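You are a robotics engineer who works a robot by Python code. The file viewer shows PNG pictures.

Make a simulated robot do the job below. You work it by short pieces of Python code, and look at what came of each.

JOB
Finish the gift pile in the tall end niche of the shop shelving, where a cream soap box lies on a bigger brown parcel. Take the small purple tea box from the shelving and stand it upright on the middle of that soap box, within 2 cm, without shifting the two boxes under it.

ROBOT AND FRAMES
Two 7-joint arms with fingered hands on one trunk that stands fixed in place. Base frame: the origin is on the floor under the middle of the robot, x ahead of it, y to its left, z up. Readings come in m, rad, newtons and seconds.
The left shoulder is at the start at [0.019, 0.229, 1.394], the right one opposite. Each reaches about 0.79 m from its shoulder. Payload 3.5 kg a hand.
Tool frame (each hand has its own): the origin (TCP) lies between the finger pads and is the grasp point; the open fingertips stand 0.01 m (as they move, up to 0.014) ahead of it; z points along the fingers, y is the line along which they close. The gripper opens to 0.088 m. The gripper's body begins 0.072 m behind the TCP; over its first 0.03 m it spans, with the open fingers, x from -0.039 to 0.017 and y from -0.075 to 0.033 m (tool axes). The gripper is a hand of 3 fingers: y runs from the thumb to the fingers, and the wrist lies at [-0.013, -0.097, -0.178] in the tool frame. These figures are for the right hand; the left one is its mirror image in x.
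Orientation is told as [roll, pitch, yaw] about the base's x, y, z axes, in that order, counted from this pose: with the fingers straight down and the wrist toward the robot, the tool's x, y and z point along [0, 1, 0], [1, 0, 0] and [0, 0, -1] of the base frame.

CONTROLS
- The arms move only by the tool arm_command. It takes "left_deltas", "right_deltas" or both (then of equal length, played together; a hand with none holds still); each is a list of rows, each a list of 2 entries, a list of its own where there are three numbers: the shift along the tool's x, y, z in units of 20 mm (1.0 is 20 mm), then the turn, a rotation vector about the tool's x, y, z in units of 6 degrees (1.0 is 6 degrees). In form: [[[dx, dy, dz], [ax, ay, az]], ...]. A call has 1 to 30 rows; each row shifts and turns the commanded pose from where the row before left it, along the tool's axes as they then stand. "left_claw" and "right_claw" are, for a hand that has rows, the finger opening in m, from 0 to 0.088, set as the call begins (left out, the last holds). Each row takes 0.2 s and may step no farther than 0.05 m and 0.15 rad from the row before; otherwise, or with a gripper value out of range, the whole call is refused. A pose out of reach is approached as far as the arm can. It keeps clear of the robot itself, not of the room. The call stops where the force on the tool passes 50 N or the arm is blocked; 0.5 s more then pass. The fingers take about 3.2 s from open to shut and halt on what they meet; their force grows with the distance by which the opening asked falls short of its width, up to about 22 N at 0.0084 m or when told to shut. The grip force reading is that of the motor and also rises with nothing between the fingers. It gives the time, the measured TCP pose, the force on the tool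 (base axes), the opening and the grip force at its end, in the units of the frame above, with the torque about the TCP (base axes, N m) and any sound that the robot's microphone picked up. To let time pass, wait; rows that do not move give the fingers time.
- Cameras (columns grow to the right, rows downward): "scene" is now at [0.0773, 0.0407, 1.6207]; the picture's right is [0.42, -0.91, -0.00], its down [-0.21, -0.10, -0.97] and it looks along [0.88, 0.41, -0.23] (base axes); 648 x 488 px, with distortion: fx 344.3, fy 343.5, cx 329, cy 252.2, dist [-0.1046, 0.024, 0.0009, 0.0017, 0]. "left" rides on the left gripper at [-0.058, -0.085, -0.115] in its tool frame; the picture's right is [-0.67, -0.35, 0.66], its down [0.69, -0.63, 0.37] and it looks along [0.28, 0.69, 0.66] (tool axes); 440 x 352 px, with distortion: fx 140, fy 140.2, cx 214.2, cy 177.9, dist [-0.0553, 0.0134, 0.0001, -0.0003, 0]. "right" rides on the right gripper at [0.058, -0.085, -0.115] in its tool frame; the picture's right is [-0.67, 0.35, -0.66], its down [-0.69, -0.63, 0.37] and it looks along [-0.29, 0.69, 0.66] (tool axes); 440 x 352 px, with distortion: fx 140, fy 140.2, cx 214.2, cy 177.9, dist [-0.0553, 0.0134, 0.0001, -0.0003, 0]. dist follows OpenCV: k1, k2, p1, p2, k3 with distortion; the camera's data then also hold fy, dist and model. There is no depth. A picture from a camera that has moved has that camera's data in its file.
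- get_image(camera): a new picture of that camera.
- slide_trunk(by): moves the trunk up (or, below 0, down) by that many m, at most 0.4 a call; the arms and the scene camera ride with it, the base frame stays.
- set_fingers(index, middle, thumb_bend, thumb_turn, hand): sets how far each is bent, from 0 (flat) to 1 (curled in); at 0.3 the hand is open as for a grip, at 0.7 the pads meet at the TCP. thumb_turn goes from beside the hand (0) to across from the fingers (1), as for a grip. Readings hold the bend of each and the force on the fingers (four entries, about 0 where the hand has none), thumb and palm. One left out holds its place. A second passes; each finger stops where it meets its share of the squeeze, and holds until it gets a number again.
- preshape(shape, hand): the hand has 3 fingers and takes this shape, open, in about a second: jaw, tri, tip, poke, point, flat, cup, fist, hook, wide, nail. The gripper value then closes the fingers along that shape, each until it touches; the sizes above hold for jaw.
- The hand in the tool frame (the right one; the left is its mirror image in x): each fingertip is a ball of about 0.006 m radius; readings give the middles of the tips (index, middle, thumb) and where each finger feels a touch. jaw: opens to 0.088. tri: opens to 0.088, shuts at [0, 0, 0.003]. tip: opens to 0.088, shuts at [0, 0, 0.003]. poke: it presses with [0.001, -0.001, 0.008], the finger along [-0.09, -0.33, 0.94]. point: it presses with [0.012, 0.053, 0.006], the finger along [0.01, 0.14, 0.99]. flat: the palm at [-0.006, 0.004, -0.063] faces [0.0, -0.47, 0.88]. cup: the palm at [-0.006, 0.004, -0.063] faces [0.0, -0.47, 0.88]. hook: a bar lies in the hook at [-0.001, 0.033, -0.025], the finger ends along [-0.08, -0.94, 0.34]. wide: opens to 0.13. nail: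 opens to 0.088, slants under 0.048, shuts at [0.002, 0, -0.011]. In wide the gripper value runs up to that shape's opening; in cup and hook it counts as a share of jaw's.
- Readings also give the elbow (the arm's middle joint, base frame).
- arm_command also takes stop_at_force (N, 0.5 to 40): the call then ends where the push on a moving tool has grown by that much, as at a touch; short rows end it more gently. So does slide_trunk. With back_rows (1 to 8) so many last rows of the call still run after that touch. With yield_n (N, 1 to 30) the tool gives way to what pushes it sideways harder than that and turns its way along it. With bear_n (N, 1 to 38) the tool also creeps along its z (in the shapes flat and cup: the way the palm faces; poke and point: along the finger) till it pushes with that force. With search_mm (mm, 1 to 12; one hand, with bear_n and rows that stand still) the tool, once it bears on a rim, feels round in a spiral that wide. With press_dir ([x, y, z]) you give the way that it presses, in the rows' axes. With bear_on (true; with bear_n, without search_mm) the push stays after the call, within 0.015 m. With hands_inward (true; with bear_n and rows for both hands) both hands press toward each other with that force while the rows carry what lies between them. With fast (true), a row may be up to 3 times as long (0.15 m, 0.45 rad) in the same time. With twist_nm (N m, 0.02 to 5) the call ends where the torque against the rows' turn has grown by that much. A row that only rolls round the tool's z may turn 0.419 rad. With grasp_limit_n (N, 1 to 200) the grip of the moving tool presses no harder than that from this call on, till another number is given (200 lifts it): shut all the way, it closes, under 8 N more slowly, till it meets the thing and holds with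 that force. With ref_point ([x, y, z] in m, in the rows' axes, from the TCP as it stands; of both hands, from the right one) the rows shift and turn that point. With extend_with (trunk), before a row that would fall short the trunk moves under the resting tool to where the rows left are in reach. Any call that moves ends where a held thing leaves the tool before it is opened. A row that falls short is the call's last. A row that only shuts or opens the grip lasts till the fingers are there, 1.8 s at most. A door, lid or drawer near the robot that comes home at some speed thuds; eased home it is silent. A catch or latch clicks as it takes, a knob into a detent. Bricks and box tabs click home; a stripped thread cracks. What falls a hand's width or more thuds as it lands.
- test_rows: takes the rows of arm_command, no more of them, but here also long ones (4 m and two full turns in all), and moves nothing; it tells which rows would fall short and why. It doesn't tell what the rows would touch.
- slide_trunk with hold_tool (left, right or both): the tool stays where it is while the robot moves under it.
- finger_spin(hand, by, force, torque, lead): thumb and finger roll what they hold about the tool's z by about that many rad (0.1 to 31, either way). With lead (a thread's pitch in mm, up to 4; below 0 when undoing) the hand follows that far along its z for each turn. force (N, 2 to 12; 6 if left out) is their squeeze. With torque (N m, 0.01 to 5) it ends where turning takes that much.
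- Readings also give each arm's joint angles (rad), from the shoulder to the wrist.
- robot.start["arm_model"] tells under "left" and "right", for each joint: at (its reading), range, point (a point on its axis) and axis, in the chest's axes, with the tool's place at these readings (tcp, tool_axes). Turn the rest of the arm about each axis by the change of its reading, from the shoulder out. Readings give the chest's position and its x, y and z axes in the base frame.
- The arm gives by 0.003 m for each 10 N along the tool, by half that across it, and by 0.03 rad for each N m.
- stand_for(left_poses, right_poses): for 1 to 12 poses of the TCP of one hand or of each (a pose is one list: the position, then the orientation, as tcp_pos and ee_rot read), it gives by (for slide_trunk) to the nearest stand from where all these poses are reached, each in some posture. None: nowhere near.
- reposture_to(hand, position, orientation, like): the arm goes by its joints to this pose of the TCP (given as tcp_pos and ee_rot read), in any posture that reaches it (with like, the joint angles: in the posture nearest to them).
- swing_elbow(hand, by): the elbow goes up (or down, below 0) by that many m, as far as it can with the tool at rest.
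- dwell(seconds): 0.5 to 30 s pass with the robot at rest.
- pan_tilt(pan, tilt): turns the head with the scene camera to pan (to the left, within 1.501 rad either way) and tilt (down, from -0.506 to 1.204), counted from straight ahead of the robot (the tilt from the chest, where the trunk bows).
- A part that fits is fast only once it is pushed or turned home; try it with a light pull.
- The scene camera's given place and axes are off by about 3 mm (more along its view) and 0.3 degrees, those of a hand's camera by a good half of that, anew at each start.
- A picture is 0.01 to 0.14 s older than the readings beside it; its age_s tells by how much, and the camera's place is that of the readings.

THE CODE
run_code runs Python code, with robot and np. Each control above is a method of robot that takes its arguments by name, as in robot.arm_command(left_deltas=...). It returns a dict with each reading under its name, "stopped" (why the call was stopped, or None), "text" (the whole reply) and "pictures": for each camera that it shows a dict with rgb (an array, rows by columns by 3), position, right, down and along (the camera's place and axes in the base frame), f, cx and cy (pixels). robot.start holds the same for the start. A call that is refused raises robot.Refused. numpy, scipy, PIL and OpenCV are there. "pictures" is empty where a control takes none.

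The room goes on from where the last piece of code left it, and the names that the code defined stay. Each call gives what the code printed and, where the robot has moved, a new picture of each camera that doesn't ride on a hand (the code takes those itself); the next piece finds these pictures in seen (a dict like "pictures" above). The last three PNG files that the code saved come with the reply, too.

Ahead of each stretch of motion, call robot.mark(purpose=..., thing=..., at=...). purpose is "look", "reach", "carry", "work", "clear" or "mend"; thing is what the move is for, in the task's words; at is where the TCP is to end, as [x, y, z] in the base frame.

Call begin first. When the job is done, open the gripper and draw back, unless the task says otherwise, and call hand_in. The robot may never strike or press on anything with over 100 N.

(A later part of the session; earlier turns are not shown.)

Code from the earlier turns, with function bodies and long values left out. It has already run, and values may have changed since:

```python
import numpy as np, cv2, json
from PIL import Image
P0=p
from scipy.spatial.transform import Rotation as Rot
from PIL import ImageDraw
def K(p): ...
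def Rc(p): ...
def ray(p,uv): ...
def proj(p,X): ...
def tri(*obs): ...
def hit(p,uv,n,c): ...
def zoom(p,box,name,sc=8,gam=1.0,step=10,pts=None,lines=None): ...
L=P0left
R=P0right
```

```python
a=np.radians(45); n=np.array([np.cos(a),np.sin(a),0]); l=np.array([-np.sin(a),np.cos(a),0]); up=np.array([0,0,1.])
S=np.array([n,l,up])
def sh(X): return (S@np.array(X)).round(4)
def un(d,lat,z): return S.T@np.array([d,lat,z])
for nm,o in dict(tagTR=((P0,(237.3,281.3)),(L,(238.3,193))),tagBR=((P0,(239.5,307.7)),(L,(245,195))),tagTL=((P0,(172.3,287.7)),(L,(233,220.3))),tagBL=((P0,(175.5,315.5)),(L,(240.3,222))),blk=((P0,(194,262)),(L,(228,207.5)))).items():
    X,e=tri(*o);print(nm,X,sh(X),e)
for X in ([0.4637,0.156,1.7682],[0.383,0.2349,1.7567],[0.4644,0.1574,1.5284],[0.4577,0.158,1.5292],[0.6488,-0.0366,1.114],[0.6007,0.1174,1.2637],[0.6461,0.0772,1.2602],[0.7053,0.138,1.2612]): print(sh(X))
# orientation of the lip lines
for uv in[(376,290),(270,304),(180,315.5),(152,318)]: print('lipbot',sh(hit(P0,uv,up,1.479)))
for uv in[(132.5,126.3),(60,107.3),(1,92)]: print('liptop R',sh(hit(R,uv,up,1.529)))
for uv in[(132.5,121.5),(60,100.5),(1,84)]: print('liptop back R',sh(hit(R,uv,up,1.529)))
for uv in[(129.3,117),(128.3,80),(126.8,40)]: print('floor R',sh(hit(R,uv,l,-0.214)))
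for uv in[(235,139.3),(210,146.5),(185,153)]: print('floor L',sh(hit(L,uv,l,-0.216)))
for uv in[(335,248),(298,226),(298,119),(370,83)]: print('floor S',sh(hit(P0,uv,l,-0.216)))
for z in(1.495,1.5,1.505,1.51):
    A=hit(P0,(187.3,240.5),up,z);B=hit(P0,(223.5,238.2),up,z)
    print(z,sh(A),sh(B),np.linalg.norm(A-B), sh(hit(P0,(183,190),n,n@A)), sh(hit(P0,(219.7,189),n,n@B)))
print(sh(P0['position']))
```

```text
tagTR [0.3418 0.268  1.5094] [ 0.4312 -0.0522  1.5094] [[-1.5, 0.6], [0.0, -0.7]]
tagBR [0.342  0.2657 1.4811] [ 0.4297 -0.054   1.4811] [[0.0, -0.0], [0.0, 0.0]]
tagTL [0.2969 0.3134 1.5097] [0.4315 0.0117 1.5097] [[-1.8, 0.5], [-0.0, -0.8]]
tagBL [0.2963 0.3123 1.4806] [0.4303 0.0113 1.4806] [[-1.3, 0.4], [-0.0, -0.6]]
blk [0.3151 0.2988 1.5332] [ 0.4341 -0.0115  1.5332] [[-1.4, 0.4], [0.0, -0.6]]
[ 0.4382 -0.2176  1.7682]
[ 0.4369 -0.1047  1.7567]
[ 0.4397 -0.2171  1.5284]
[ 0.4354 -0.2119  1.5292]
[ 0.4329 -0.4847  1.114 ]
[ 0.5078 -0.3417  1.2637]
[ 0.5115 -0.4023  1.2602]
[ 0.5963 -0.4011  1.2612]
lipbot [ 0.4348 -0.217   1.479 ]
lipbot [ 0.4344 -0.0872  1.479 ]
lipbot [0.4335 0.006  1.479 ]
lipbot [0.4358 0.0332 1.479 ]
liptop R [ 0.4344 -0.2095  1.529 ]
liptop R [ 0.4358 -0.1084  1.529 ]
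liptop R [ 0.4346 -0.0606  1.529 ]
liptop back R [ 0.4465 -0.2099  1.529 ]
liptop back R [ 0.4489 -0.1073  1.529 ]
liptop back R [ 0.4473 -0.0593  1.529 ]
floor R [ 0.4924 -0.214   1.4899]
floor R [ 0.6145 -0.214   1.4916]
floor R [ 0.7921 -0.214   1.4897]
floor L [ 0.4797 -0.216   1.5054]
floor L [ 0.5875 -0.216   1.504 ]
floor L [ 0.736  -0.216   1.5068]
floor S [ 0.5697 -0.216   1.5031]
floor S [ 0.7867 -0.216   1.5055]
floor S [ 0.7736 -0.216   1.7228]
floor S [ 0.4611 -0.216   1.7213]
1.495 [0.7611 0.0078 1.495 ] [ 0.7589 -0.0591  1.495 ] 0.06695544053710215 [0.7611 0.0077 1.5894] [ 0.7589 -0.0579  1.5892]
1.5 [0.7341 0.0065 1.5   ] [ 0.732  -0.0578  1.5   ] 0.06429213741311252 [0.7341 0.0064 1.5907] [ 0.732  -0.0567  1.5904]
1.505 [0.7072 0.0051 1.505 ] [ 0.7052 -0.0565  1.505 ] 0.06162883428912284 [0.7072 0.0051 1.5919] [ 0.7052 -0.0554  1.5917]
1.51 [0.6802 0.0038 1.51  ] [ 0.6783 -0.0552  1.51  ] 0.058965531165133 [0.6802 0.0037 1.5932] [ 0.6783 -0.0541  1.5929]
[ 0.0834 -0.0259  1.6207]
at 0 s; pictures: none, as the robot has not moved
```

```python
AM=robot.start['arm_model']
def chestT(r): return np.array(r['chest position']),np.array(r['chest axes']).T
CH=chestT(robot.start)
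def rotm(ax,t):
    x,y,z=ax;Kx=np.array([[0,-z,y],[z,0,-x],[-y,x,0]]);return np.eye(3)+np.sin(t)*Kx+(1-np.cos(t))*Kx@Kx
MD={}
for h in('left','right'):
    m=AM[h];ax=np.array(m['axis']);ax/=np.linalg.norm(ax,axis=1)[:,None]
    u,s_,vt=np.linalg.svd(np.array(m['tool_axes']).T)
    MD[h]=dict(at=np.array(m['at']),pt=np.array(m['point']),ax=ax,tcp=np.array(m['tcp']),R=u@vt,rng=np.array(m['range']))
def fk(q,h='left',ch=None):
    m=MD[h];t,Rr=(ch or CH);t=t.copy();Rr=Rr.copy();pts=[];axs=[]
    for i in range(7):
        pts.append(Rr@m['pt'][i]+t);axs.append(Rr@m['ax'][i])
        Ri=rotm(m['ax'][i],q[i]-m['at'][i]);t=t+Rr@(m['pt'][i]-Ri@m['pt'][i]);Rr=Rr@Ri
    return Rr@m['tcp']+t,Rr@m['R'],np.array(pts),np.array(axs)
R00=np.array([[0,1,0],[1,0,0],[0,0,-1.]]).T
def rpy2R(e): return Rot.from_euler('xyz',e).as_matrix()@R00
def R2rpy(M): return Rot.from_matrix(M@R00.T).as_euler('xyz')
q0=np.array(robot.start['left_joint angles'])
p_,R_,pts,axs=fk(q0);print(p_,R_.round(3));print(np.array([sh(x) for x in pts]))
p_,R_,pts,axs=fk(robot.start['right_joint angles'],'right');print(p_,sh(p_));print(np.array([sh(x) for x in pts]))
def ori(opt,yaw,pitch):
    z=n.copy();y=l*(1 if opt=='A' else -1);x=np.cross(y,z)
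    return rotm(up,np.radians(yaw))@rotm(l,np.radians(pitch))@np.array([x,y,z]).T
def jac(q):
    p,Rr,pts,axs=fk(q);return p,Rr,pts,np.vstack([np.cross(axs,p-pts).T,axs.T])
def ik(q,pt,Rt,it=60):
    q=q.copy();rng=MD['left']['rng']
    for k in range(it):
        p,Rr,pts,J=jac(q);e=np.r_[pt-p,0.3*Rot.from_matrix(Rt@Rr.T).as_rotvec()];J[3:]*=0.3
        if np.linalg.norm(e)<1e-4:break
        free=np.ones(7,bool)
        for _ in range(3):
            Jf=J*free;dq=Jf.T@np.linalg.solve(Jf@Jf.T+1e-4*np.eye(6),e)
            bad=((q>=rng[:,1]-1e-6)&(dq>0))|((q<=rng[:,0]+1e-6)&(dq<0))
            if not bad.any():break
            free&=~bad
        dq*=min(1,0.2/(np.abs(dq).max()+1e-9));q=np.clip(q+dq,rng[:,0],rng[:,1])
    return q,np.linalg.norm(e)
np.set_printoptions(precision=3,suppress=True,linewidth=200)
rs=np.random.RandomState(0);rng=MD['left']['rng']
for opt,pit in(('A',12),('B',15)):
    sols=[]
    for i in range(120):
        q,e=ik(rs.uniform(rng[:,0],rng[:,1]),un(0.74,-0.026,1.56),ori(opt,0,pit))
        if e<1e-3:
            el=sh(fk(q)[2][3])
            if el[2]>1.58: sols.append(np.r_[el,q])
    sols=np.array(sols);print(opt);print(sols[np.lexsort((sols[:,1],np.sign(sols[:,8])))])
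zoom(L,(100,250,260,352),'a.png',6,0.7)
for uv in[(176,333),(188,347)]:print(sh(hit(L,uv,up,1.5)))
for uv in[(164,313),(153,317)]:print(sh(hit(L,uv,up,1.54)))
```

```text
[0.23764329 0.24536186 1.66425673] [[-0.001  1.     0.001]
 [ 1.     0.001 -0.002]
 [-0.002  0.001 -1.   ]]
[[0.1295 0.1148 1.3572]
 [0.175  0.1487 1.3935]
 [0.2332 0.1821 1.454 ]
 [0.3584 0.2423 1.6153]
 [0.347  0.1993 1.7003]
 [0.2821 0.0832 1.8421]
 [0.3056 0.0597 1.7981]]
[ 0.34154529 -0.00312734  1.66388376] [ 0.2393 -0.2437  1.6639]
[[-0.1151 -0.1298  1.3572]
 [-0.1491 -0.1753  1.3936]
 [-0.129  -0.2039  1.4769]
 [-0.0586 -0.2542  1.6712]
 [ 0.0066 -0.2435  1.7408]
 [ 0.1618 -0.1845  1.8419]
 [ 0.1853 -0.2079  1.7979]]
A
[[ 0.283 -0.059  1.588  2.415  0.212  2.513  1.268 -0.946  0.947 -0.417]
 [ 0.285 -0.053  1.593  2.432  0.237  2.556  1.267 -1.016  0.972 -0.392]
 [ 0.285 -0.051  1.594  2.435  0.242  2.565  1.266 -1.031  0.978 -0.388]
 [ 0.404  0.116  1.591  2.364  1.052 -2.387  1.271 -2.796  2.08  -0.712]
 [ 0.406  0.118  1.588  2.352  1.062 -2.359  1.272 -2.826  2.099 -0.73 ]
 [ 0.407  0.118  1.588  2.348  1.065 -2.35   1.271 -2.836  2.105 -0.736]
 [ 0.409  0.119  1.586  2.34   1.071 -2.333  1.272 -2.855  2.117 -0.748]
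 [ 0.409  0.12   1.585  2.337  1.074 -2.326  1.272 -2.862  2.121 -0.753]]
B
[[ 0.289  0.091  1.668  2.774  0.653  2.55   1.534 -1.19  -0.689 -2.983]
 [ 0.337  0.237  1.602 -0.184  2.566  0.03   1.413  2.585 -0.207 -1.317]
 [ 0.337  0.237  1.602 -0.184  2.566  0.03   1.413  2.585 -0.207 -1.317]
 [ 0.338  0.237  1.602 -0.184  2.561  0.035  1.413  2.558 -0.21  -1.293]
 [ 0.338  0.238  1.601 -0.185  2.559  0.038  1.413  2.545 -0.212 -1.282]
 [ 0.354  0.255  1.584 -0.209  2.45   0.193  1.411  2.121 -0.316 -0.928]
 [ 0.292  0.008  1.635  2.557  0.408  2.236  1.545  1.707  1.084 -0.156]
 [ 0.287  0.059  1.66   2.703  0.556  2.44   1.538  1.64   0.834 -0.187]
 [ 0.287  0.069  1.663  2.726  0.585  2.474  1.537  1.628  0.79  -0.191]
 [ 0.337  0.237  1.602 -0.184  2.566  0.03   1.413 -0.662  0.207  1.722]
 [ 0.337  0.237  1.602 -0.184  2.566  0.03   1.413 -0.66   0.207  1.721]
 [ 0.337  0.237  1.602 -0.184  2.566  0.03   1.413 -0.659  0.207  1.72 ]
 [ 0.346  0.248  1.592 -0.193  2.501  0.116  1.412 -0.991  0.262  1.952]
 [ 0.353  0.254  1.585 -0.206  2.457  0.181  1.412 -1.156  0.308  2.044]
 [ 0.357  0.258  1.58  -0.218  2.429  0.225  1.411 -1.241  0.339  2.083]]
[0.534 0.291 1.5  ]
[0.488 0.287 1.5  ]
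[0.546 0.248 1.54 ]
[0.583 0.277 1.54 ]
at 0 s; pictures: a.png
```

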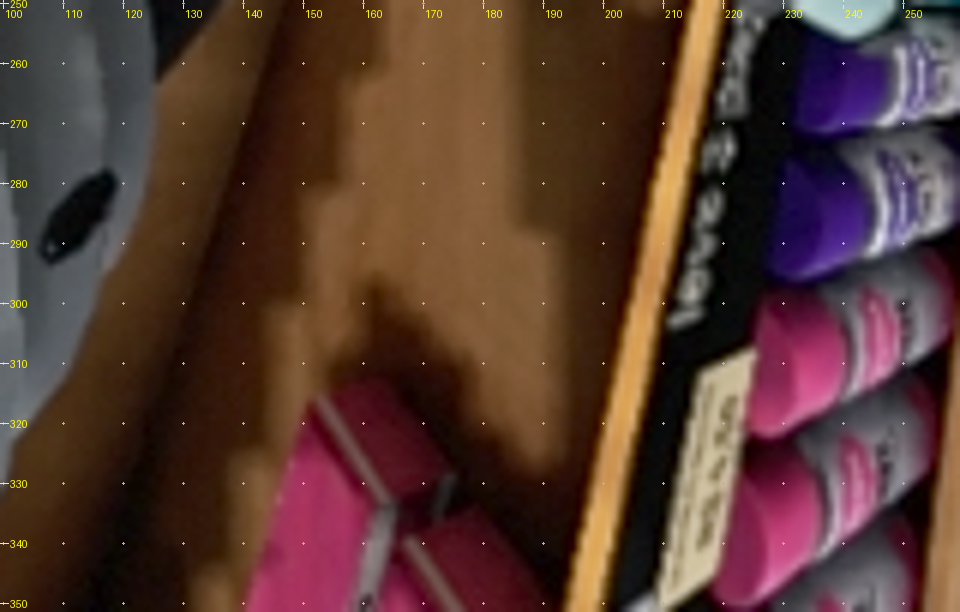

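```python
from scipy.optimize import least_squares
WT=None
p_,R_,pts,axs=fk(q0); WT=R_.T@(pts[5]-p_); print('wrist in tool',WT)
def swivel(pts):
    s,e,w=pts[1],pts[3],pts[5];u=(w-s)/np.linalg.norm(w-s);a=up-u*(u@up);a/=np.linalg.norm(a);b=np.cross(a,u)
    return np.degrees(np.arctan2((e-s)@b,(e-s)@a))   # 0 up, +90 left/outward, 180 down
def iks(q,pt,Rt,sw):
    def f(q):
        p,Rr,pts,_=fk(q);return np.r_[p-pt,0.3*Rot.from_matrix(Rt@Rr.T).as_rotvec(),0.003*((swivel(pts)-sw+180)%360-180)]
    r=least_squares(f,q,method='lm',max_nfev=200);return r.x,np.linalg.norm(r.fun)
wrap=lambda q:(q+np.pi)%(2*np.pi)-np.pi
def listsol(pt,Rt,sws,seed=None):
    for sw in sws:
        out=[]
        for k in range(10):
            qi=np.r_[(seed if seed is not None else [2.4,1.2,-1.8,1.4]),rs.uniform(-3,3,3)]
            q,e=iks(qi,pt,Rt,sw);q=wrap(q)
            if e<1e-4 and not any(np.abs(wrap(q-o)).max()<0.02 for o in out): out.append(q)
        for q in sorted(out,key=lambda q:q[5]):
            print(sw,sh(fk(q)[2][3]),q,'OK' if((q>rng[:,0])&(q<rng[:,1])).all() else 'lim')
print('start swivel',swivel(pts))
print('A');listsol(un(0.74,-0.026,1.56),ori('A',0,12),[30,40,50,60])
print('B');listsol(un(0.74,-0.026,1.56),ori('B',0,15),[40,50,60,70,80])
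print('A place');listsol(un(0.553,-0.372,1.32),ori('A',-35,12),[60,90,120],[1.5,0.2,-1.5,0.8])
print('B place');listsol(un(0.553,-0.372,1.32),ori('B',10,15),[60,90,120],[1.5,0.2,-1.5,0.8])
```

```text
wrist in tool [ 0.013 -0.097 -0.178]
start swivel 104.01839032746032
A
30 [0.38  0.097 1.611] [ 2.463  0.936 -2.651  1.264  1.848 -1.881 -2.487] lim
30 [0.38  0.097 1.611] [ 2.463  0.936 -2.652  1.264 -2.495  1.881 -0.547] lim
40 [0.397 0.111 1.597] [ 2.397  1.021 -2.466  1.268  1.782 -2.023 -2.454] OK
40 [0.386 0.102 1.559] [-0.84   2.819  0.762  1.007  1.76  -1.978 -2.619] lim
40 [0.398 0.112 1.597] [ 2.228  0.896  0.782 -0.884 -1.429 -1.897 -2.701] lim
40 [0.397 0.111 1.597] [ 2.397  1.021 -2.466  1.269 -2.708  2.023 -0.661] OK
50 [0.414 0.123 1.58 ] [ 2.306  1.095 -2.259  1.273  1.719 -2.165 -2.428] OK
50 [0.415 0.123 1.579] [ 2.162  0.943  0.98  -0.887 -1.537 -1.993 -2.693] lim
50 [0.414 0.123 1.58 ] [ 2.306  1.095 -2.26   1.274 -2.933  2.165 -0.797] lim
60 [0.431 0.131 1.559] [ 2.188  1.152 -2.028  1.278  1.658 -2.307 -2.408] OK
60 [0.431 0.131 1.558] [ 2.085  0.978  1.187 -0.889  0.079  2.083 -0.969] lim
60 [0.431 0.131 1.559] [ 2.188  1.152 -2.028  1.278  3.109  2.307 -0.958] lim
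B
40 [0.338 0.237 1.602] [-0.185  2.561  0.036  1.413  2.557 -0.21  -1.292] OK
40 [0.338 0.237 1.633] [ 2.984  1.219  3.101  1.519  2.396 -0.087 -1.225] lim
40 [0.338 0.237 1.633] [ 2.984  1.219  3.101  1.519 -0.787  0.087  1.871] lim
40 [0.338 0.237 1.602] [-0.184  2.561  0.036  1.413 -0.689  0.21   1.743] OK
50 [0.352 0.257 1.613] [ 2.979  1.336 -3.049  1.519  1.842 -0.214 -0.727] lim
50 [0.352 0.257 1.613] [ 2.979  1.336 -3.049  1.52  -1.407  0.214  2.306] lim
60 [0.37  0.268 1.564] [-0.28   2.346  0.388  1.406  1.91  -0.44  -0.776] OK
60 [0.369 0.272 1.59 ] [ 2.592  1.376  0.571 -1.151 -0.875 -0.433 -1.187] lim
60 [0.368 0.272 1.591] [ 2.941  1.452 -2.886  1.522  1.692 -0.356 -0.628] lim
60 [0.368 0.272 1.591] [ 2.941  1.452 -2.886  1.522 -1.628  0.356  2.334] lim
60 [0.37  0.268 1.564] [-0.28   2.346  0.388  1.406 -1.454  0.44   2.143] OK
70 [0.386 0.277 1.542] [-0.436  2.252  0.665  1.396  1.777 -0.572 -0.705] OK
70 [0.385 0.283 1.566] [ 2.84   1.562 -2.662  1.529  1.615 -0.499 -0.598] lim
70 [0.385 0.283 1.566] [ 2.84   1.562 -2.663  1.529 -1.78   0.499  2.29 ] lim
80 [0.403 0.288 1.536] [ 2.294  1.501  1.142 -1.162 -1.243 -0.654 -0.969] lim
80 [0.402 0.288 1.538] [ 2.611  1.659 -2.31   1.542  1.565 -0.646 -0.59 ] OK
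80 [0.402 0.288 1.538] [ 2.611  1.659 -2.31   1.543 -1.909  0.646  2.219] OK
80 [0.401 0.28  1.519] [-0.722  2.185  1.067  1.382 -1.827  0.699  2.106] OK
A place
60 [ 0.386 -0.078  1.43 ] [ 1.765  0.395 -1.771  1.163  1.43  -2.192 -2.108] OK
60 [ 0.386 -0.078  1.43 ] [ 1.729  0.208  1.372 -0.771 -1.86  -1.951 -2.368] lim
60 [ 0.338 -0.07   1.406] [-1.439 -2.635 -1.773 -0.464 -1.958 -1.739 -2.582] lim
60 [ 0.386 -0.078  1.43 ] [ 1.766  0.396 -1.771  1.163  3.028  2.192 -0.51 ] lim
90 [ 0.403 -0.067  1.359] [ 1.495  0.385 -1.296  1.163  1.068 -2.4   -2.254] OK
90 [ 0.403 -0.068  1.36 ] [ 1.545  0.201  1.845 -0.771 -2.291 -2.069 -2.495] lim
90 [ 0.403 -0.067  1.359] [ 1.495  0.385 -1.296  1.163  2.389  2.4   -0.933] OK
120 [ 0.384 -0.07   1.289] [ 1.262  0.247 -0.843  1.154  0.506 -2.343 -2.604] OK
120 [ 0.384 -0.07   1.29 ] [ 1.385  0.107  2.313 -0.767 -2.811 -2.039 -2.716] lim
120 [ 0.384 -0.07   1.289] [ 1.262  0.247 -0.843  1.154  1.908  2.343 -1.202] OK
B place
60 [ 0.415 -0.035  1.463] [ 1.822  0.59  -1.767  1.402  0.983 -1.537  0.91 ] OK
60 [ 0.416 -0.035  1.463] [ 1.786  0.402  1.383 -1.01   0.203  1.322  3.115] lim
60 [ 0.415 -0.035  1.463] [ 1.822  0.59  -1.767  1.402 -3.06   1.537 -3.133] lim
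90 [ 0.437 -0.026  1.377] [ 1.494  0.57  -1.256  1.401  0.737 -1.708  0.643] OK
90 [ 0.437 -0.026  1.377] [ 1.494  0.57  -1.256  1.401  2.837  1.708  2.743] OK
120 [ 0.416 -0.036  1.291] [ 1.222  0.395 -0.789  1.39   0.404 -1.728  0.3  ] OK
120 [ 0.416 -0.036  1.291] [ 1.222  0.395 -0.789  1.39   2.486  1.728  2.381] OK
at 0 s; pictures: none, as the robot has not moved
```

```python
def row(pt,Rt,sws,qs=[2.4,1.0,-2.3,1.4,-2.7,2.1,-0.6]):
    q=np.array(qs)
    for sw in sws:
        q1,e=iks(q,pt,Rt,sw)
        if e>1e-4: print('  ',sw,'none');continue
        q=q1;pts=fk(q)[2]
        print('  ',sw,'el',sh(pts[3]),'j5',sh(pts[4]),'wr',sh(pts[5]),q,'OK' if((q>rng[:,0])&(q<rng[:,1])).all() else 'lim')
for d,lat,z,yaw,pit in[(0.6,-0.026,1.58,0,16),(0.5,-0.026,1.585,0,16),(0.45,-0.08,1.59,-20,16),(0.40,-0.1,1.59,-30,16),(0.38,-0.2,1.5,-40,16),(0.38,-0.36,1.42,-45,16),(0.553,-0.372,1.32,-40,16)]:
    print(d,lat,z,yaw,pit);row(un(d,lat,z),ori('A',yaw,pit),[20,30,40,50,60,70])
def mkrows(p0,R0,poses):
    rows=[]
    for p,Rr in poses:
        rows.append([(R0.T@(p-p0)/0.02).tolist(),(Rot.from_matrix(R0.T@Rr).as_rotvec()/np.radians(6)).tolist()]);p0,R0=p,Rr
    return rows
ps=np.array(robot.start['left_tcp_pos']);Rs=rpy2R(robot.start['left_ee_rot'])
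r=robot.test_rows(left_deltas=mkrows(ps,Rs,[(un(0.42,-0.05,1.6),ori('A',-15,16)),(un(0.6,-0.026,1.58),ori('A',0,16)),(un(0.74,-0.026,1.56),ori('A',0,16))]))
print(r)
```

```text
0.6 -0.026 1.58 0 16
   20 el [0.29  0.124 1.672] j5 [0.341 0.043 1.672] wr [ 0.425 -0.123  1.617] [ 2.856  0.832 -2.772  1.688 -2.32   2.085 -0.551] lim
   30 el [0.319 0.141 1.659] j5 [0.362 0.055 1.663] wr [ 0.425 -0.123  1.617] [ 2.794  0.948 -2.618  1.692 -2.567  2.301 -0.697] lim
   40 el [0.347 0.152 1.642] j5 [0.384 0.064 1.65 ] wr [ 0.425 -0.123  1.617] [ 2.704  1.054 -2.438  1.697 -2.876  2.558 -0.916] lim
   50 el [0.375 0.16  1.621] j5 [0.404 0.07  1.634] wr [ 0.425 -0.123  1.617] [ 2.579  1.145 -2.226  1.704 -3.409  3.002 -1.368] lim
   60 none
   70 none
0.5 -0.026 1.585 0 16
   20 el [0.259 0.15  1.684] j5 [0.287 0.058 1.682] wr [ 0.326 -0.123  1.622] [ 2.993  0.846 -2.597  1.901 -2.462  2.479 -0.705] lim
   30 el [0.295 0.159 1.671] j5 [0.314 0.064 1.672] wr [ 0.326 -0.123  1.622] [ 2.9    0.961 -2.435  1.906 -2.907  2.887 -1.051] lim
   40 none
   50 none
   60 none
   70 none
0.45 -0.08 1.59 -20 16
   20 el [0.248 0.17  1.687] j5 [0.255 0.074 1.686] wr [ 0.253 -0.111  1.627] [ 3.059  0.885 -2.412  2.021 -2.352  2.271 -0.61 ] lim
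   30 el [0.288 0.17  1.673] j5 [0.284 0.074 1.676] wr [ 0.253 -0.111  1.627] [ 2.933  0.988 -2.233  2.027 -2.657  2.572 -0.83 ] OK
   40 none
   50 none
   60 none
   70 none
0.4 -0.1 1.59 -30 16
   20 el [0.249 0.18  1.686] j5 [0.238 0.085 1.685] wr [ 0.2   -0.097  1.627] [ 3.069  0.926 -2.231  2.102 -2.352  2.296 -0.625] lim
   30 el [0.291 0.172 1.672] j5 [0.267 0.079 1.675] wr [ 0.2   -0.097  1.627] [ 2.912  1.009 -2.031  2.108 -2.673  2.624 -0.867] OK
   40 none
   50 none
   60 none
   70 none
0.38 -0.2 1.5 -40 16
   20 el [0.258 0.078 1.676] j5 [ 0.238 -0.011  1.646] wr [ 0.184 -0.162  1.537] [ 2.803  0.692 -2.106  2.098 -2.308  2.089 -0.226] OK
   30 el [0.298 0.072 1.659] j5 [ 0.266 -0.015  1.634] wr [ 0.184 -0.162  1.537] [ 2.66   0.76  -1.946  2.102 -2.552  2.352 -0.402] OK
   40 el [0.334 0.062 1.636] j5 [ 0.292 -0.022  1.618] wr [ 0.184 -0.162  1.537] [ 2.503  0.804 -1.772  2.105 -2.906  2.699 -0.698] lim
   50 none
   60 none
   70 none
0.38 -0.36 1.42 -45 16
   20 el [ 0.247 -0.062  1.599] j5 [ 0.233 -0.152  1.568] wr [ 0.188 -0.305  1.457] [ 2.483  0.271 -2.114  1.57  -2.34   1.918 -0.16 ] OK
   30 el [ 0.277 -0.064  1.585] j5 [ 0.256 -0.153  1.558] wr [ 0.188 -0.305  1.457] [ 2.38   0.328 -1.984  1.573 -2.56   2.104 -0.287] OK
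   40 el [ 0.305 -0.066  1.566] j5 [ 0.277 -0.155  1.544] wr [ 0.188 -0.305  1.457] [ 2.27   0.371 -1.849  1.576 -2.81   2.304 -0.454] OK
   50 el [ 0.329 -0.07   1.542] j5 [ 0.294 -0.158  1.526] wr [ 0.188 -0.305  1.457] [ 2.155  0.397 -1.709  1.577 -3.108  2.527 -0.677] lim
   60 el [ 0.348 -0.074  1.515] j5 [ 0.309 -0.161  1.505] wr [ 0.188 -0.305  1.457] [ 2.037  0.405 -1.568  1.578 -3.506  2.815 -1.007] lim
   70 none
0.553 -0.372 1.32 -40 16
   20 el [ 0.323 -0.093  1.51 ] j5 [ 0.344 -0.18   1.475] wr [ 0.357 -0.334  1.357] [ 2.121  0.271 -2.377  1.251 -2.386  1.601 -0.018] OK
   30 el [ 0.346 -0.085  1.499] j5 [ 0.361 -0.174  1.466] wr [ 0.357 -0.334  1.357] [ 2.05   0.339 -2.232  1.255 -2.571  1.73  -0.115] OK
   40 el [ 0.366 -0.076  1.484] j5 [ 0.377 -0.167  1.455] wr [ 0.357 -0.334  1.357] [ 1.97   0.396 -2.082  1.258 -2.763  1.856 -0.228] OK
   50 el [ 0.384 -0.069  1.465] j5 [ 0.391 -0.162  1.44 ] wr [ 0.357 -0.334  1.357] [ 1.882  0.439 -1.927  1.261 -2.96   1.976 -0.354] lim
   60 el [ 0.398 -0.063  1.443] j5 [ 0.402 -0.157  1.423] wr [ 0.357 -0.334  1.357] [ 1.788  0.468 -1.768  1.263 -3.164  2.086 -0.494] lim
   70 el [ 0.408 -0.058  1.419] j5 [ 0.41  -0.153  1.404] wr [ 0.357 -0.334  1.357] [ 1.689  0.48  -1.606  1.264 -3.372  2.184 -0.641] lim
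{'stopped': None, 'text': 'left hand would fall short: row 1, 2, 3 (row 1: joint 6, 7 at its end (1 is at the shoulder); short by 0.097 m and 1.99 rad; another posture of the arm reaches the last pose; with extend_with the robot looks for a place from which the rows are in reach)\nleft fingertips at the last pose, as now bent (base frame): [[0.508, 0.54, 1.566], [0.505, 0.538, 1.552], [0.576, 0.468, 1.561]]', 'left hand would fall short': 'row 1, 2, 3 (row 1: joint 6, 7 at its end (1 is at the shoulder); short by 0.097 m and 1.99 rad; another posture of the arm reaches the last pose; with extend_with the robot looks for a place from which the rows are in reach)', 'left fingertips at the last pose, as now bent (base frame)': [[0.508, 0.54, 1.566], [0.505, 0.538, 1.552], [0.576, 0.468, 1.561]], 'pictures': {}}
at 0 s; pictures: scene
```

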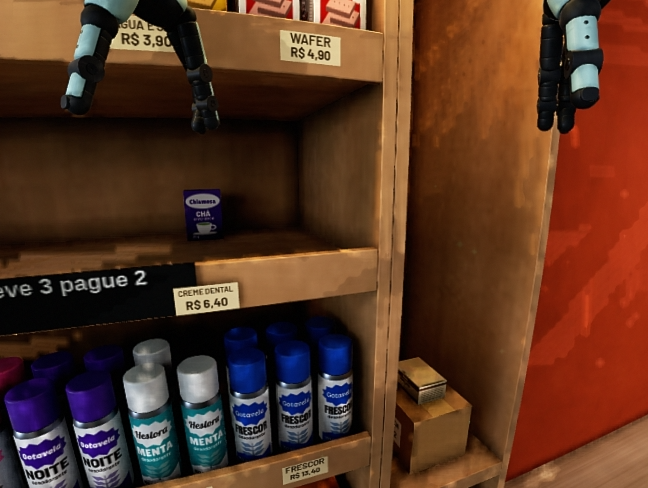

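```python
OB=dict(lip=([0.432,-0.215,1.479],[0.448,1,1.534]),floor=([0.435,-0.25,0],[0.8,1,1.505]),upper=([0.435,-0.25,1.716],[0.8,1,2.3]),
 div=([0.433,-0.254,0],[0.8,-0.211,2.3]),rwall=([0.433,-0.51,0],[0.8,-0.483,2.3]),back=([0.78,-0.5,0],[0.9,1,2.3]),pink=([0.45,0.24,1.5],[0.65,0.6,1.57]),
 parcel=([0.468,-0.436,1.11],[0.64,-0.31,1.228]),soap=([0.507,-0.403,1.22],[0.597,-0.341,1.262]))
OBn=list(OB);OLo=np.array([OB[k][0] for k in OBn]);OHi=np.array([OB[k][1] for k in OBn])
HS=[('cam',[-0.058,-0.085,-0.115],0.025),('cam2',[-0.063,-0.097,-0.127],0.025),('hb1',[0.013,-0.06,-0.13],0.042),('hb2',[0.011,-0.03,-0.095],0.035),('palm',[0.005,0.0,-0.08],0.03),
    ('th',[0,-0.05,0],0.009),('th2',[0,-0.045,-0.04],0.014),('fi',[-0.005,0.05,0.002],0.009),('mi',[0.009,0.05,0.002],0.009),('fi2',[0,0.047,-0.04],0.02)]
def spheres(q,h='left',ch=None):
    p,Rr,pts,axs=fk(q,h,ch);out=[]
    ua=pts[2]-pts[1];ua/=np.linalg.norm(ua)
    for t in(0.1,0.17,0.24):out.append(('ua',pts[1]+ua*t,0.052))
    out.append(('el',pts[3],0.048))
    for t in np.linspace(-0.2,1,7):out.append(('fa%.1f'%t,pts[4]+(pts[5]-pts[4])*t,0.045))
    sg=np.array([1 if h=='left' else -1,1,1])
    for nm,c,r_ in HS:out.append((nm,p+Rr@(np.array(c)*sg),r_))
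    return [o[0] for o in out],np.array([o[1] for o in out])@S.T,np.array([o[2] for o in out])
_,RC,RR=spheres(robot.start['right_joint angles'],'right')
RC=np.vstack([RC,S@[0,0,1.62]]);RR=np.r_[RR,0.11]
def clear(q,ch=None,skip=()):
    nm,C,r_=spheres(q,ch=ch)
    D=np.maximum(OLo[None]-C[:,None],C[:,None]-OHi[None]);d=np.linalg.norm(np.maximum(D,0),axis=2)+np.minimum(D.max(2),0)-r_[:,None]
    for s_ in skip:d[:,OBn.index(s_)]=9
    i,j=np.unravel_index(d.argmin(),d.shape)
    off=S@((ch or CH)[0]-np.array(robot.start['chest position']))
    ds=np.linalg.norm(C[:,None]-(RC+off)[None],axis=2)-r_[:,None]-RR[None]
    return round(d[i,j],3),nm[i],OBn[j],round(ds.min(),3)
def scan(pt,Rt,qs=[2.6,1.0,-2.3,1.6,-2.4,2.0,-0.5]):
    q=np.array(qs);ok=[]
    for sw in range(15,80,3):
        q1,e=iks(q,pt,Rt,sw)
        if e>1e-4: break
        q=q1
        if((q>rng[:,0])&(q<rng[:,1])).all():ok.append((sw,q))
    if not ok:print('   none');return
    for sw,q in(ok[0],ok[-1]):print('  ',sw,'el',sh(fk(q)[2][3]),'wr',sh(fk(q)[2][5]),q,clear(q,skip=['back']))
CH0=CH
for dz in(0,0.02):
  CH=(CH0[0]+[0,0,dz],CH0[1]);print('=== trunk',dz)
  for d,lat,z,yaw,pit in[(0.74,-0.026,1.555,0,14),(0.74,-0.026,1.555,0,20),(0.68,-0.03,1.56,-5,20),(0.6,-0.05,1.57,-15,16),(0.5,-0.08,1.595,-28,10),(0.37,-0.14,1.595,-45,10),(0.36,-0.28,1.5,-50,15)]:
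    print(d,lat,z,yaw,pit);scan(un(d,lat,z),ori('A',yaw,pit))
CH=CH0
```

```text
=== trunk 0
0.74 -0.026 1.555 0 14
   36 el [0.391 0.105 1.603] wr [ 0.564 -0.123  1.586] [ 2.425  0.987 -2.542  1.259 -2.591  1.961 -0.636] (np.float64(0.027), 'hb1', 'floor', np.float64(0.161))
   48 el [0.411 0.12  1.583] wr [ 0.564 -0.123  1.586] [ 2.325  1.079 -2.302  1.265 -2.857  2.134 -0.788] (np.float64(0.006), 'el', 'lip', np.float64(0.174))
0.74 -0.026 1.555 0 20
   36 el [0.389 0.101 1.604] wr [ 0.569 -0.123  1.604] [ 2.426  0.972 -2.537  1.187 -2.495  1.952 -0.755] (np.float64(0.032), 'mi', 'floor', np.float64(0.16))
   51 el [0.413 0.118 1.581] wr [ 0.569 -0.123  1.604] [ 2.303  1.079 -2.234  1.194 -2.832  2.164 -0.932] (np.float64(0.002), 'el', 'lip', np.float64(0.175))
0.68 -0.03 1.56 -5 20
   39 el [0.365 0.141 1.629] wr [ 0.501 -0.112  1.609] [ 2.612  1.049 -2.541  1.506 -2.569  2.063 -0.722] (np.float64(0.028), 'cam2', 'upper', np.float64(0.156))
   51 el [0.392 0.155 1.605] wr [ 0.501 -0.112  1.609] [ 2.487  1.156 -2.292  1.513 -2.861  2.286 -0.912] (np.float64(0.028), 'cam2', 'upper', np.float64(0.17))
0.6 -0.05 1.57 -15 16
   39 el [0.335 0.177 1.649] wr [ 0.406 -0.098  1.607] [ 2.813  1.091 -2.526  1.843 -2.615  2.122 -0.627] (np.float64(0.019), 'hb1', 'lip', np.float64(0.151))
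   48 el [0.362 0.185 1.629] wr [ 0.406 -0.098  1.607] [ 2.703  1.186 -2.342  1.849 -2.84   2.323 -0.8  ] (np.float64(0.019), 'hb1', 'lip', np.float64(0.164))
0.5 -0.08 1.595 -28 10
   39 el [0.316 0.201 1.656] wr [ 0.298 -0.082  1.613] [ 2.926  1.132 -2.32   2.095 -2.71   2.272 -0.647] (np.float64(0.038), 'hb2', 'lip', np.float64(0.111))
   42 el [0.328 0.201 1.649] wr [ 0.298 -0.082  1.613] [ 2.878  1.163 -2.254  2.097 -2.791  2.351 -0.717] (np.float64(0.038), 'hb2', 'lip', np.float64(0.111))
0.37 -0.14 1.595 -45 10
   27 el [0.284 0.176 1.675] wr [ 0.176 -0.083  1.613] [ 2.939  1.005 -1.99   2.19  -2.521  2.272 -0.57 ] (np.float64(0.049), 'mi', 'lip', np.float64(0.04))
   36 el [0.32  0.162 1.659] wr [ 0.176 -0.083  1.613] [ 2.765  1.051 -1.783  2.194 -2.801  2.564 -0.808] (np.float64(0.049), 'mi', 'lip', np.float64(0.04))
0.36 -0.28 1.5 -50 15
   15 el [0.232 0.038 1.669] wr [ 0.173 -0.208  1.534] [ 2.785  0.532 -2.13   1.921 -2.23   1.815 -0.142] (np.float64(0.024), 'fi', 'div', np.float64(0.053))
   42 el [0.327 0.018 1.621] wr [ 0.173 -0.208  1.534] [ 2.424  0.669 -1.72   1.93  -2.861  2.443 -0.602] (np.float64(0.024), 'fi', 'div', np.float64(0.053))
=== trunk 0.02
0.74 -0.026 1.555 0 14
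   36 el [0.395 0.107 1.619] wr [ 0.564 -0.123  1.586] [ 2.406  0.998 -2.543  1.308 -2.606  1.969 -0.582] (np.float64(0.027), 'hb1', 'floor', np.float64(0.163))
   45 el [0.41  0.119 1.604] wr [ 0.564 -0.123  1.586] [ 2.332  1.072 -2.365  1.313 -2.804  2.102 -0.698] (np.float64(0.025), 'el', 'lip', np.float64(0.173))
0.74 -0.026 1.555 0 20
   36 el [0.393 0.104 1.621] wr [ 0.569 -0.123  1.604] [ 2.412  0.985 -2.539  1.243 -2.505  1.952 -0.695] (np.float64(0.032), 'mi', 'floor', np.float64(0.162))
   51 el [0.417 0.121 1.596] wr [ 0.569 -0.123  1.604] [ 2.282  1.096 -2.234  1.25  -2.844  2.173 -0.881] (np.float64(0.015), 'el', 'lip', np.float64(0.178))
0.68 -0.03 1.56 -5 20
   39 el [0.37  0.142 1.645] wr [ 0.501 -0.112  1.609] [ 2.592  1.061 -2.543  1.556 -2.58   2.065 -0.664] (np.float64(0.02), 'fa-0.2', 'upper', np.float64(0.158))
   48 el [0.391 0.153 1.627] wr [ 0.501 -0.112  1.609] [ 2.5    1.145 -2.361  1.561 -2.795  2.233 -0.806] (np.float64(0.028), 'cam2', 'upper', np.float64(0.169))
0.6 -0.05 1.57 -15 16
   39 el [0.341 0.175 1.665] wr [ 0.406 -0.098  1.607] [ 2.788  1.098 -2.529  1.891 -2.632  2.128 -0.57 ] (np.float64(0.019), 'hb1', 'lip', np.float64(0.153))
   48 el [0.368 0.184 1.644] wr [ 0.406 -0.098  1.607] [ 2.674  1.195 -2.344  1.897 -2.857  2.333 -0.749] (np.float64(0.019), 'hb1', 'lip', np.float64(0.166))
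0.5 -0.08 1.595 -28 10
   36 el [0.31  0.197 1.68 ] wr [ 0.298 -0.082  1.613] [ 2.942  1.101 -2.384  2.145 -2.655  2.209 -0.526] (np.float64(0.038), 'hb2', 'lip', np.float64(0.118))
   42 el [0.333 0.198 1.667] wr [ 0.298 -0.082  1.613] [ 2.849  1.165 -2.258  2.15  -2.81   2.368 -0.662] (np.float64(0.038), 'hb2', 'lip', np.float64(0.118))
0.37 -0.14 1.595 -45 10
   27 el [0.286 0.17  1.694] wr [ 0.176 -0.083  1.613] [ 2.917  0.993 -1.993  2.244 -2.524  2.275 -0.498] (np.float64(0.049), 'mi', 'lip', np.float64(0.041))
   36 el [0.323 0.156 1.677] wr [ 0.176 -0.083  1.613] [ 2.743  1.041 -1.791  2.248 -2.803  2.571 -0.74 ] (np.float64(0.049), 'mi', 'lip', np.float64(0.041))
0.36 -0.28 1.5 -50 15
   15 el [0.233 0.029 1.685] wr [ 0.173 -0.208  1.534] [ 2.76   0.508 -2.134  1.953 -2.244  1.815 -0.078] (np.float64(0.024), 'fi', 'div', np.float64(0.066))
   39 el [0.32  0.013 1.643] wr [ 0.173 -0.208  1.534] [ 2.444  0.642 -1.784  1.961 -2.783  2.366 -0.472] (np.float64(0.024), 'fi', 'div', np.float64(0.071))
at 0 s; pictures: none, as the robot has not moved
```

```python
def W(d,lat,z,yaw,pit): return un(d,lat,z),ori('A',yaw,pit)
for wp,sw in(((0.5,-0.08,1.595,-28,12),39),((0.46,-0.09,1.595,-33,14),38),((0.42,-0.09,1.595,-38,16),38)):
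    qg,e=iks(np.array([2.9,1.1,-2.3,2.1,-2.7,2.3,-0.65]),*W(*wp),sw);print(wp,qg,e)
    for t in np.linspace(0,1,11):
        q=q0+(qg-q0)*t;p,Rr,pts,_=fk(q);print('  %.1f'%t,'tcp',sh(p),'el',sh(pts[3]),'wr',sh(pts[5]),*clear(q))
qg,e=iks(qg,*W(0.46,-0.09,1.595,-33,14),38)
poses=[fk(q0+(qg-q0)*t)[:2] for t in np.linspace(0,1,11)[1:]]
poses+=[W(*w) for w in[(0.6,-0.05,1.58,-15,15),(0.68,-0.03,1.57,-5,17),(0.74,-0.026,1.555,0,18),(0.68,-0.03,1.57,-5,17),(0.6,-0.05,1.585,-15,14),(0.5,-0.08,1.6,-28,10),(0.37,-0.14,1.6,-45,10),(0.35,-0.28,1.5,-50,15),(0.39,-0.38,1.41,-48,18),(0.553,-0.372,1.35,-35,18),(0.553,-0.372,1.315,-35,18)]]
print(robot.test_rows(left_deltas=mkrows(ps,Rs,poses))['text'])
```

```text
(0.5, -0.08, 1.595, -28, 12) [ 2.932  1.13  -2.32   2.076 -2.671  2.258 -0.674] 3.325340461884395e-16
  0.0 tcp [0.342 0.005 1.664] el [0.358 0.242 1.615] wr [0.282 0.083 1.842] 0.041 fi2 upper 0.108
  0.1 tcp [0.364 0.003 1.651] el [0.355 0.237 1.62 ] wr [0.278 0.053 1.827] 0.043 fi2 upper 0.112
  0.2 tcp [0.388 0.001 1.643] el [0.351 0.232 1.625] wr [0.274 0.025 1.809] 0.048 fa-0.2 upper 0.098
  0.3 tcp [ 0.411 -0.002  1.641] el [0.347 0.227 1.629] wr [0.273 0.    1.789] 0.051 fa-0.2 upper 0.073
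  0.4 tcp [ 0.432 -0.008  1.643] el [0.343 0.222 1.634] wr [ 0.273 -0.022  1.767] 0.031 th upper 0.055
  0.5 tcp [ 0.45  -0.018  1.645] el [0.339 0.218 1.638] wr [ 0.274 -0.041  1.744] 0.017 th upper 0.047
  0.6 tcp [ 0.464 -0.032  1.646] el [0.335 0.214 1.642] wr [ 0.277 -0.056  1.72 ] 0.011 th upper 0.049
  0.7 tcp [ 0.476 -0.047  1.643] el [0.33  0.211 1.646] wr [ 0.281 -0.068  1.695] 0.018 th upper 0.058
  0.8 tcp [ 0.485 -0.062  1.633] el [0.325 0.207 1.65 ] wr [ 0.286 -0.077  1.669] 0.038 th upper 0.074
  0.9 tcp [ 0.493 -0.074  1.616] el [0.32  0.204 1.653] wr [ 0.292 -0.081  1.644] 0.045 cam upper 0.095
  1.0 tcp [ 0.5   -0.08   1.595] el [0.315 0.202 1.657] wr [ 0.298 -0.083  1.619] 0.041 hb2 lip 0.11
(0.46, -0.09, 1.595, -33, 14) [ 2.944  1.138 -2.201  2.129 -2.63   2.309 -0.729] 9.06864305985567e-16
  0.0 tcp [0.342 0.005 1.664] el [0.358 0.242 1.615] wr [0.282 0.083 1.842] 0.041 fi2 upper 0.108
  0.1 tcp [0.36  0.004 1.651] el [0.355 0.237 1.62 ] wr [0.274 0.055 1.827] 0.045 fa-0.2 upper 0.114
  0.2 tcp [0.38  0.002 1.644] el [0.351 0.233 1.625] wr [0.267 0.03  1.81 ] 0.049 fa-0.2 upper 0.1
  0.3 tcp [ 0.399 -0.002  1.643] el [0.346 0.228 1.63 ] wr [0.261 0.006 1.791] 0.054 fa-0.2 upper 0.075
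  0.4 tcp [ 0.416 -0.009  1.645] el [0.342 0.224 1.634] wr [ 0.257 -0.014  1.77 ] 0.034 th upper 0.055
  0.5 tcp [ 0.43  -0.02   1.648] el [0.337 0.22  1.639] wr [ 0.254 -0.032  1.747] 0.016 th upper 0.045
  0.6 tcp [ 0.441 -0.035  1.648] el [0.332 0.217 1.643] wr [ 0.253 -0.047  1.724] 0.009 th upper 0.044
  0.7 tcp [ 0.448 -0.053  1.644] el [0.327 0.213 1.647] wr [ 0.253 -0.059  1.699] 0.016 th upper 0.05
  0.8 tcp [ 0.453 -0.069  1.634] el [0.322 0.21  1.651] wr [ 0.254 -0.068  1.675] 0.037 th upper 0.063
  0.9 tcp [ 0.457 -0.083  1.617] el [0.317 0.208 1.654] wr [ 0.257 -0.073  1.65 ] 0.046 fi2 lip 0.081
  1.0 tcp [ 0.46  -0.09   1.595] el [0.311 0.205 1.658] wr [ 0.26  -0.075  1.626] 0.051 fi2 lip 0.087
(0.42, -0.09, 1.595, -38, 16) [ 2.937  1.172 -2.047  2.189 -2.626  2.408 -0.826] 2.594517832026043e-16
  0.0 tcp [0.342 0.005 1.664] el [0.358 0.242 1.615] wr [0.282 0.083 1.842] 0.041 fi2 upper 0.108
  0.1 tcp [0.356 0.005 1.652] el [0.355 0.238 1.62 ] wr [0.27  0.059 1.828] 0.046 fa-0.2 upper 0.117
  0.2 tcp [0.372 0.005 1.645] el [0.351 0.235 1.624] wr [0.26  0.036 1.811] 0.051 fa-0.2 upper 0.104
  0.3 tcp [0.388 0.002 1.644] el [0.347 0.231 1.628] wr [0.251 0.016 1.792] 0.055 fa-0.2 upper 0.081
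  0.4 tcp [ 0.402 -0.006  1.646] el [0.343 0.228 1.633] wr [ 0.243 -0.002  1.772] 0.041 th upper 0.063
  0.5 tcp [ 0.412 -0.017  1.649] el [0.338 0.225 1.637] wr [ 0.236 -0.018  1.75 ] 0.024 th upper 0.051
  0.6 tcp [ 0.418 -0.033  1.649] el [0.334 0.222 1.641] wr [ 0.231 -0.032  1.728] 0.019 th upper 0.049
  0.7 tcp [ 0.421 -0.051  1.645] el [0.329 0.219 1.644] wr [ 0.227 -0.043  1.704] 0.026 th upper 0.055
  0.8 tcp [ 0.422 -0.068  1.634] el [0.324 0.217 1.648] wr [ 0.225 -0.051  1.68 ] 0.047 th upper 0.065
  0.9 tcp [ 0.421 -0.082  1.617] el [0.319 0.215 1.651] wr [ 0.223 -0.056  1.656] 0.046 mi lip 0.067
  1.0 tcp [ 0.42  -0.09   1.595] el [0.314 0.213 1.655] wr [ 0.223 -0.059  1.632] 0.043 mi lip 0.063
every row is in reach
left fingertips at the last pose, as now bent (base frame): [[0.647, 0.175, 1.32], [0.644, 0.176, 1.307], [0.662, 0.077, 1.316]]
at 0 s; pictures: scene
```

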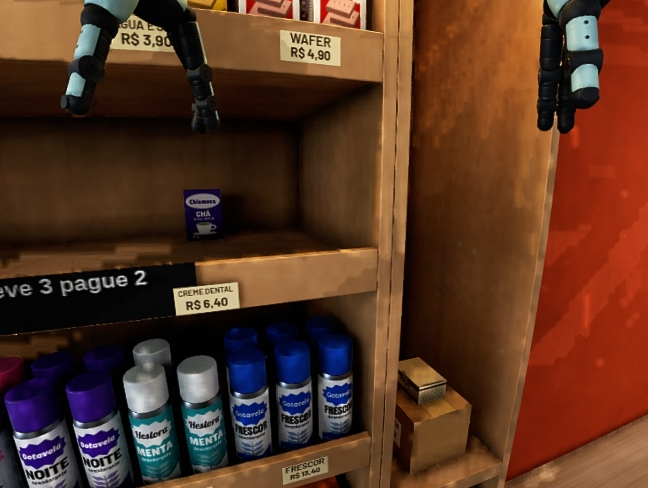

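```python
qg,e=iks(qg,*W(0.45,-0.085,1.597,-33,14),38)
def first(t):
    p,Rr=fk(q0+(qg-q0)*t)[:2]
    b=np.sin(np.pi*t**1.25)**2
    return p+b*un(-0.008,0,-0.018)+(1-t)*(ps-fk(q0)[0]),Rr
for t in np.linspace(0.1,1,10):
    p,Rr=first(t);qq=q0+(qg-q0)*t;sw0=swivel(fk(qq)[2]);ok=[]
    q=qq
    for sw in np.arange(sw0-30,sw0+40,2):
        q1,e=iks(q,p,Rr,sw)
        if e>1e-4:break
        q=q1
        if((q>rng[:,0])&(q<rng[:,1])).all():ok.append((sw,q))
    print('%.1f'%t,sh(p))
    for sw,q in ((ok[0],ok[-1]) if ok else ()):print('   %.0f'%sw,sh(fk(q)[2][3]),q,*clear(q))
N=32
poses1=[first(t) for t in np.linspace(0,1,N+1)[1:]]
rows1=mkrows(ps,Rs,poses1)
print(max(np.linalg.norm(r[0])*0.02 for r in rows1),max(np.linalg.norm(r[1])*np.radians(6) for r in rows1))
print(robot.test_rows(left_deltas=mkrows(ps,Rs,poses1[1::2]))['text'])
```

```text
0.1 [0.361 0.004 1.65 ]
   82 [0.333 0.256 1.628] [ 2.939  1.36  -1.742  1.582 -2.108  2.522  2.535] 0.047 fi2 upper 0.116
   90 [0.354 0.24  1.62 ] [ 2.751  1.364 -1.47   1.583 -2.394  2.776  2.369] 0.046 fa-0.2 upper 0.116
0.2 [0.379 0.004 1.641]
   70 [0.328 0.252 1.633] [ 2.958  1.332 -1.81   1.657 -2.142  2.476  2.197] 0.062 fi2 upper 0.101
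   80 [0.357 0.231 1.621] [ 2.717  1.342 -1.469  1.659 -2.528  2.827  1.953] 0.046 fa-0.2 upper 0.101
0.3 [0.395 0.    1.635]
   63 [0.331 0.244 1.635] [ 2.922  1.314 -1.801  1.742 -2.243  2.496  1.829] 0.066 fa-0.2 upper 0.076
   71 [0.355 0.227 1.624] [ 2.725  1.325 -1.528  1.743 -2.565  2.795  1.613] 0.05 fa-0.2 upper 0.076
0.4 [ 0.408 -0.006  1.632]
   56 [0.328 0.239 1.639] [ 2.93   1.289 -1.856  1.827 -2.287  2.466  1.493] 0.049 th upper 0.059
   64 [0.354 0.222 1.626] [ 2.733  1.308 -1.589  1.829 -2.605  2.767  1.271] 0.049 th upper 0.059
0.5 [ 0.419 -0.017  1.631]
   50 [0.323 0.234 1.644] [ 2.941  1.261 -1.916  1.904 -2.33   2.437  1.151] 0.036 th upper 0.052
   60 [0.357 0.214 1.626] [ 2.697  1.289 -1.592  1.907 -2.758  2.846  0.83 ] 0.036 th upper 0.052
0.6 [ 0.428 -0.032  1.631]
   46 [0.317 0.228 1.649] [ 2.957  1.227 -1.986  1.966 -2.371  2.402  0.801] 0.029 th upper 0.054
   56 [0.353 0.21  1.63 ] [ 2.723  1.268 -1.678  1.97  -2.771  2.791  0.495] 0.029 th upper 0.054
0.7 [ 0.435 -0.049  1.63 ]
   43 [0.317 0.22  1.651] [ 2.939  1.205 -2.01   2.014 -2.464  2.419  0.399] 0.032 fi2 lip 0.06
   51 [0.347 0.208 1.635] [ 2.759  1.245 -1.776  2.018 -2.773  2.719  0.157] 0.032 fi2 lip 0.06
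0.8 [ 0.442 -0.065  1.626]
   42 [0.317 0.214 1.653] [ 2.929  1.186 -2.045  2.052 -2.551  2.425 -0.01 ] 0.035 fi2 lip 0.069
   48 [0.34  0.206 1.641] [ 2.8    1.222 -1.878  2.055 -2.77   2.639 -0.187] 0.035 fi2 lip 0.069
0.9 [ 0.447 -0.078  1.616]
   39 [0.309 0.212 1.657] [ 2.96   1.156 -2.134  2.092 -2.573  2.364 -0.371] 0.045 fi2 lip 0.08
   47 [0.34  0.203 1.641] [ 2.796  1.213 -1.922  2.097 -2.851  2.638 -0.603] 0.045 fi2 lip 0.08
1.0 [ 0.45  -0.085  1.597]
   38 [0.311 0.209 1.657] [ 2.95   1.148 -2.167  2.147 -2.654  2.37  -0.77 ] 0.052 mi lip 0.08
   44 [0.334 0.204 1.645] [ 2.831  1.196 -2.016  2.151 -2.852  2.567 -0.941] 0.052 mi lip 0.08
0.007005560403253539 0.1419321880042318
every row is in reach
left fingertips at the last pose, as now bent (base frame): [[0.37, 0.305, 1.603], [0.367, 0.305, 1.589], [0.388, 0.207, 1.598]]
at 0 s; pictures: scene
```

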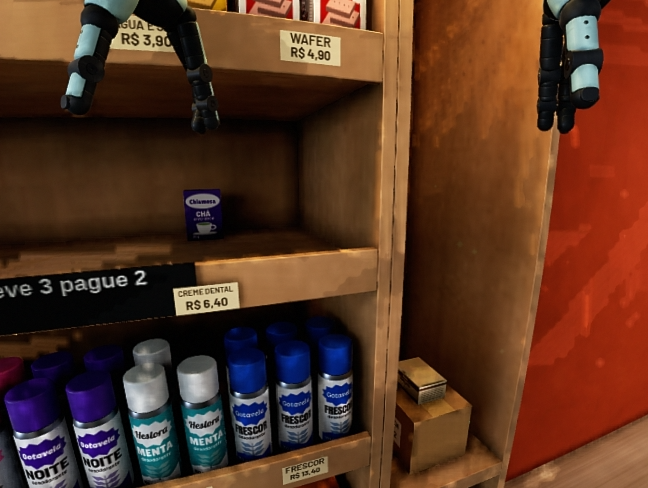

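```python
ts=np.linspace(0,1,301);PP=[first(t) for t in ts]
cum=np.r_[0,np.cumsum([Rot.from_matrix(PP[i][1].T@PP[i+1][1]).magnitude() for i in range(300)])];print(cum[-1]/30)
poses1=[first(t) for t in np.interp(np.linspace(0,cum[-1],31)[1:],cum,ts)]
def report(r):
    global CH,last
    last=r;CH=chestT(r);q=np.array(r['left_joint angles'])
    print('t',r['t'],'stopped',r['stopped'],'tcp',sh(r['left_tcp_pos']),'cmd',sh(CMD[0]),'angerr',np.degrees(Rot.from_matrix(rpy2R(r['left_ee_rot'])@CMD[1].T).magnitude()).round(2))
    print('elbow',sh(r['left_elbow']),'q',q,'F',r['left_wrist_force'],'open',r['left_opening'],r['left_gripper_force'],r['left_finger forces'],'chest',r['chest position'],'clear',*clear(q))
def go(poses,**kw):
    global CMD
    r=robot.arm_command(left_deltas=mkrows(*CMD,poses),**kw);CMD=poses[-1];report(r);return r
def pic(c,name=None,gam=0.7):
    q=robot.get_image(camera=c)['pictures'][c]
    if name:
        h,w=q['rgb'].shape[:2];zoom(q,(0,0,w,h),name,3 if c!='scene' else 2,gam,step=40)
    return q
CMD=(ps,Rs)
robot.mark(purpose='reach',thing='small purple tea box',at=un(0.74,-0.026,1.555).tolist())
r=go(poses1);print(r['text'])
L1=pic('left','l.png');R1=pic('right','r.png')
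```

```text
0.14674641503591526
t 7.1 stopped None tcp [ 0.447 -0.085  1.596] cmd [ 0.45  -0.085  1.597] angerr 0.12
elbow [0.306 0.208 1.663] q [ 2.967  1.14  -2.171  2.149 -2.635  2.367 -0.764] F [0.3, 0.0, 1.1] open 0.0876 0.0 [0.0, 0.0, 0.0, 0.0, 0.0, 0.0] chest [-0.0284, 0.0007, 1.3565] clear 0.052 mi lip 0.075
t: 7.1
left_tcp_pos: [0.3756, 0.2559, 1.5964]
left_ee_rot: [-1.326, 0.002, 1.78]
left_wrist_force: [0.3, 0.0, 1.1]
left_torque: [0.0, 0.01, 0.0]
left_opening: 0.0876
left_gripper_force: 0.0
left_shape: jaw
left_bend: [0.3, 0.3, 0.3, 0.97]
left_finger forces: [0.0, 0.0, 0.0, 0.0, 0.0, 0.0]
left_fingertips: [[-0.0052, 0.0498, 0.0025], [0.0087, 0.0502, 0.0028], [0.0005, -0.0496, 0.0005]]
left_joint angles: [2.967, 1.14, -2.171, 2.149, -2.635, 2.367, -0.764]
left_elbow: [0.0691, 0.3636, 1.6626]
right_tcp_pos: [0.3438, -0.0019, 1.663]
right_ee_rot: [0.001, 0.001, 0.0]
right_wrist_force: [-0.9, -0.3, -0.2]
right_torque: [-0.01, -0.03, -0.02]
right_opening: 0.0879
right_gripper_force: 0.1
right_shape: jaw
right_bend: [0.3, 0.3, 0.3, 0.97]
right_finger forces: [0.0, 0.1, 0.0, 0.0, 0.0, 0.1]
right_fingertips: [[0.0054, 0.0495, 0.0022], [-0.0088, 0.0494, 0.0019], [0.0007, -0.0504, 0.0009]]
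right_joint angles: [2.726, 0.644, -1.602, 0.976, -1.855, 2.222, -3.011]
right_elbow: [0.1387, -0.2225, 1.674]
left joints allow a turn about the tool's z of: [0.175, -3.491]
trunk travel left (down, up): [-0.431, 0.024]
chest position: [-0.0284, 0.0007, 1.3565]
chest axes: [[1.0, 0.0, -0.003], [0.0, 1.0, -0.0007], [0.003, 0.0007, 1.0]]
head pan, tilt: [0.431, 0.23]
at 7 s; pictures: scene, l.png, r.png
```

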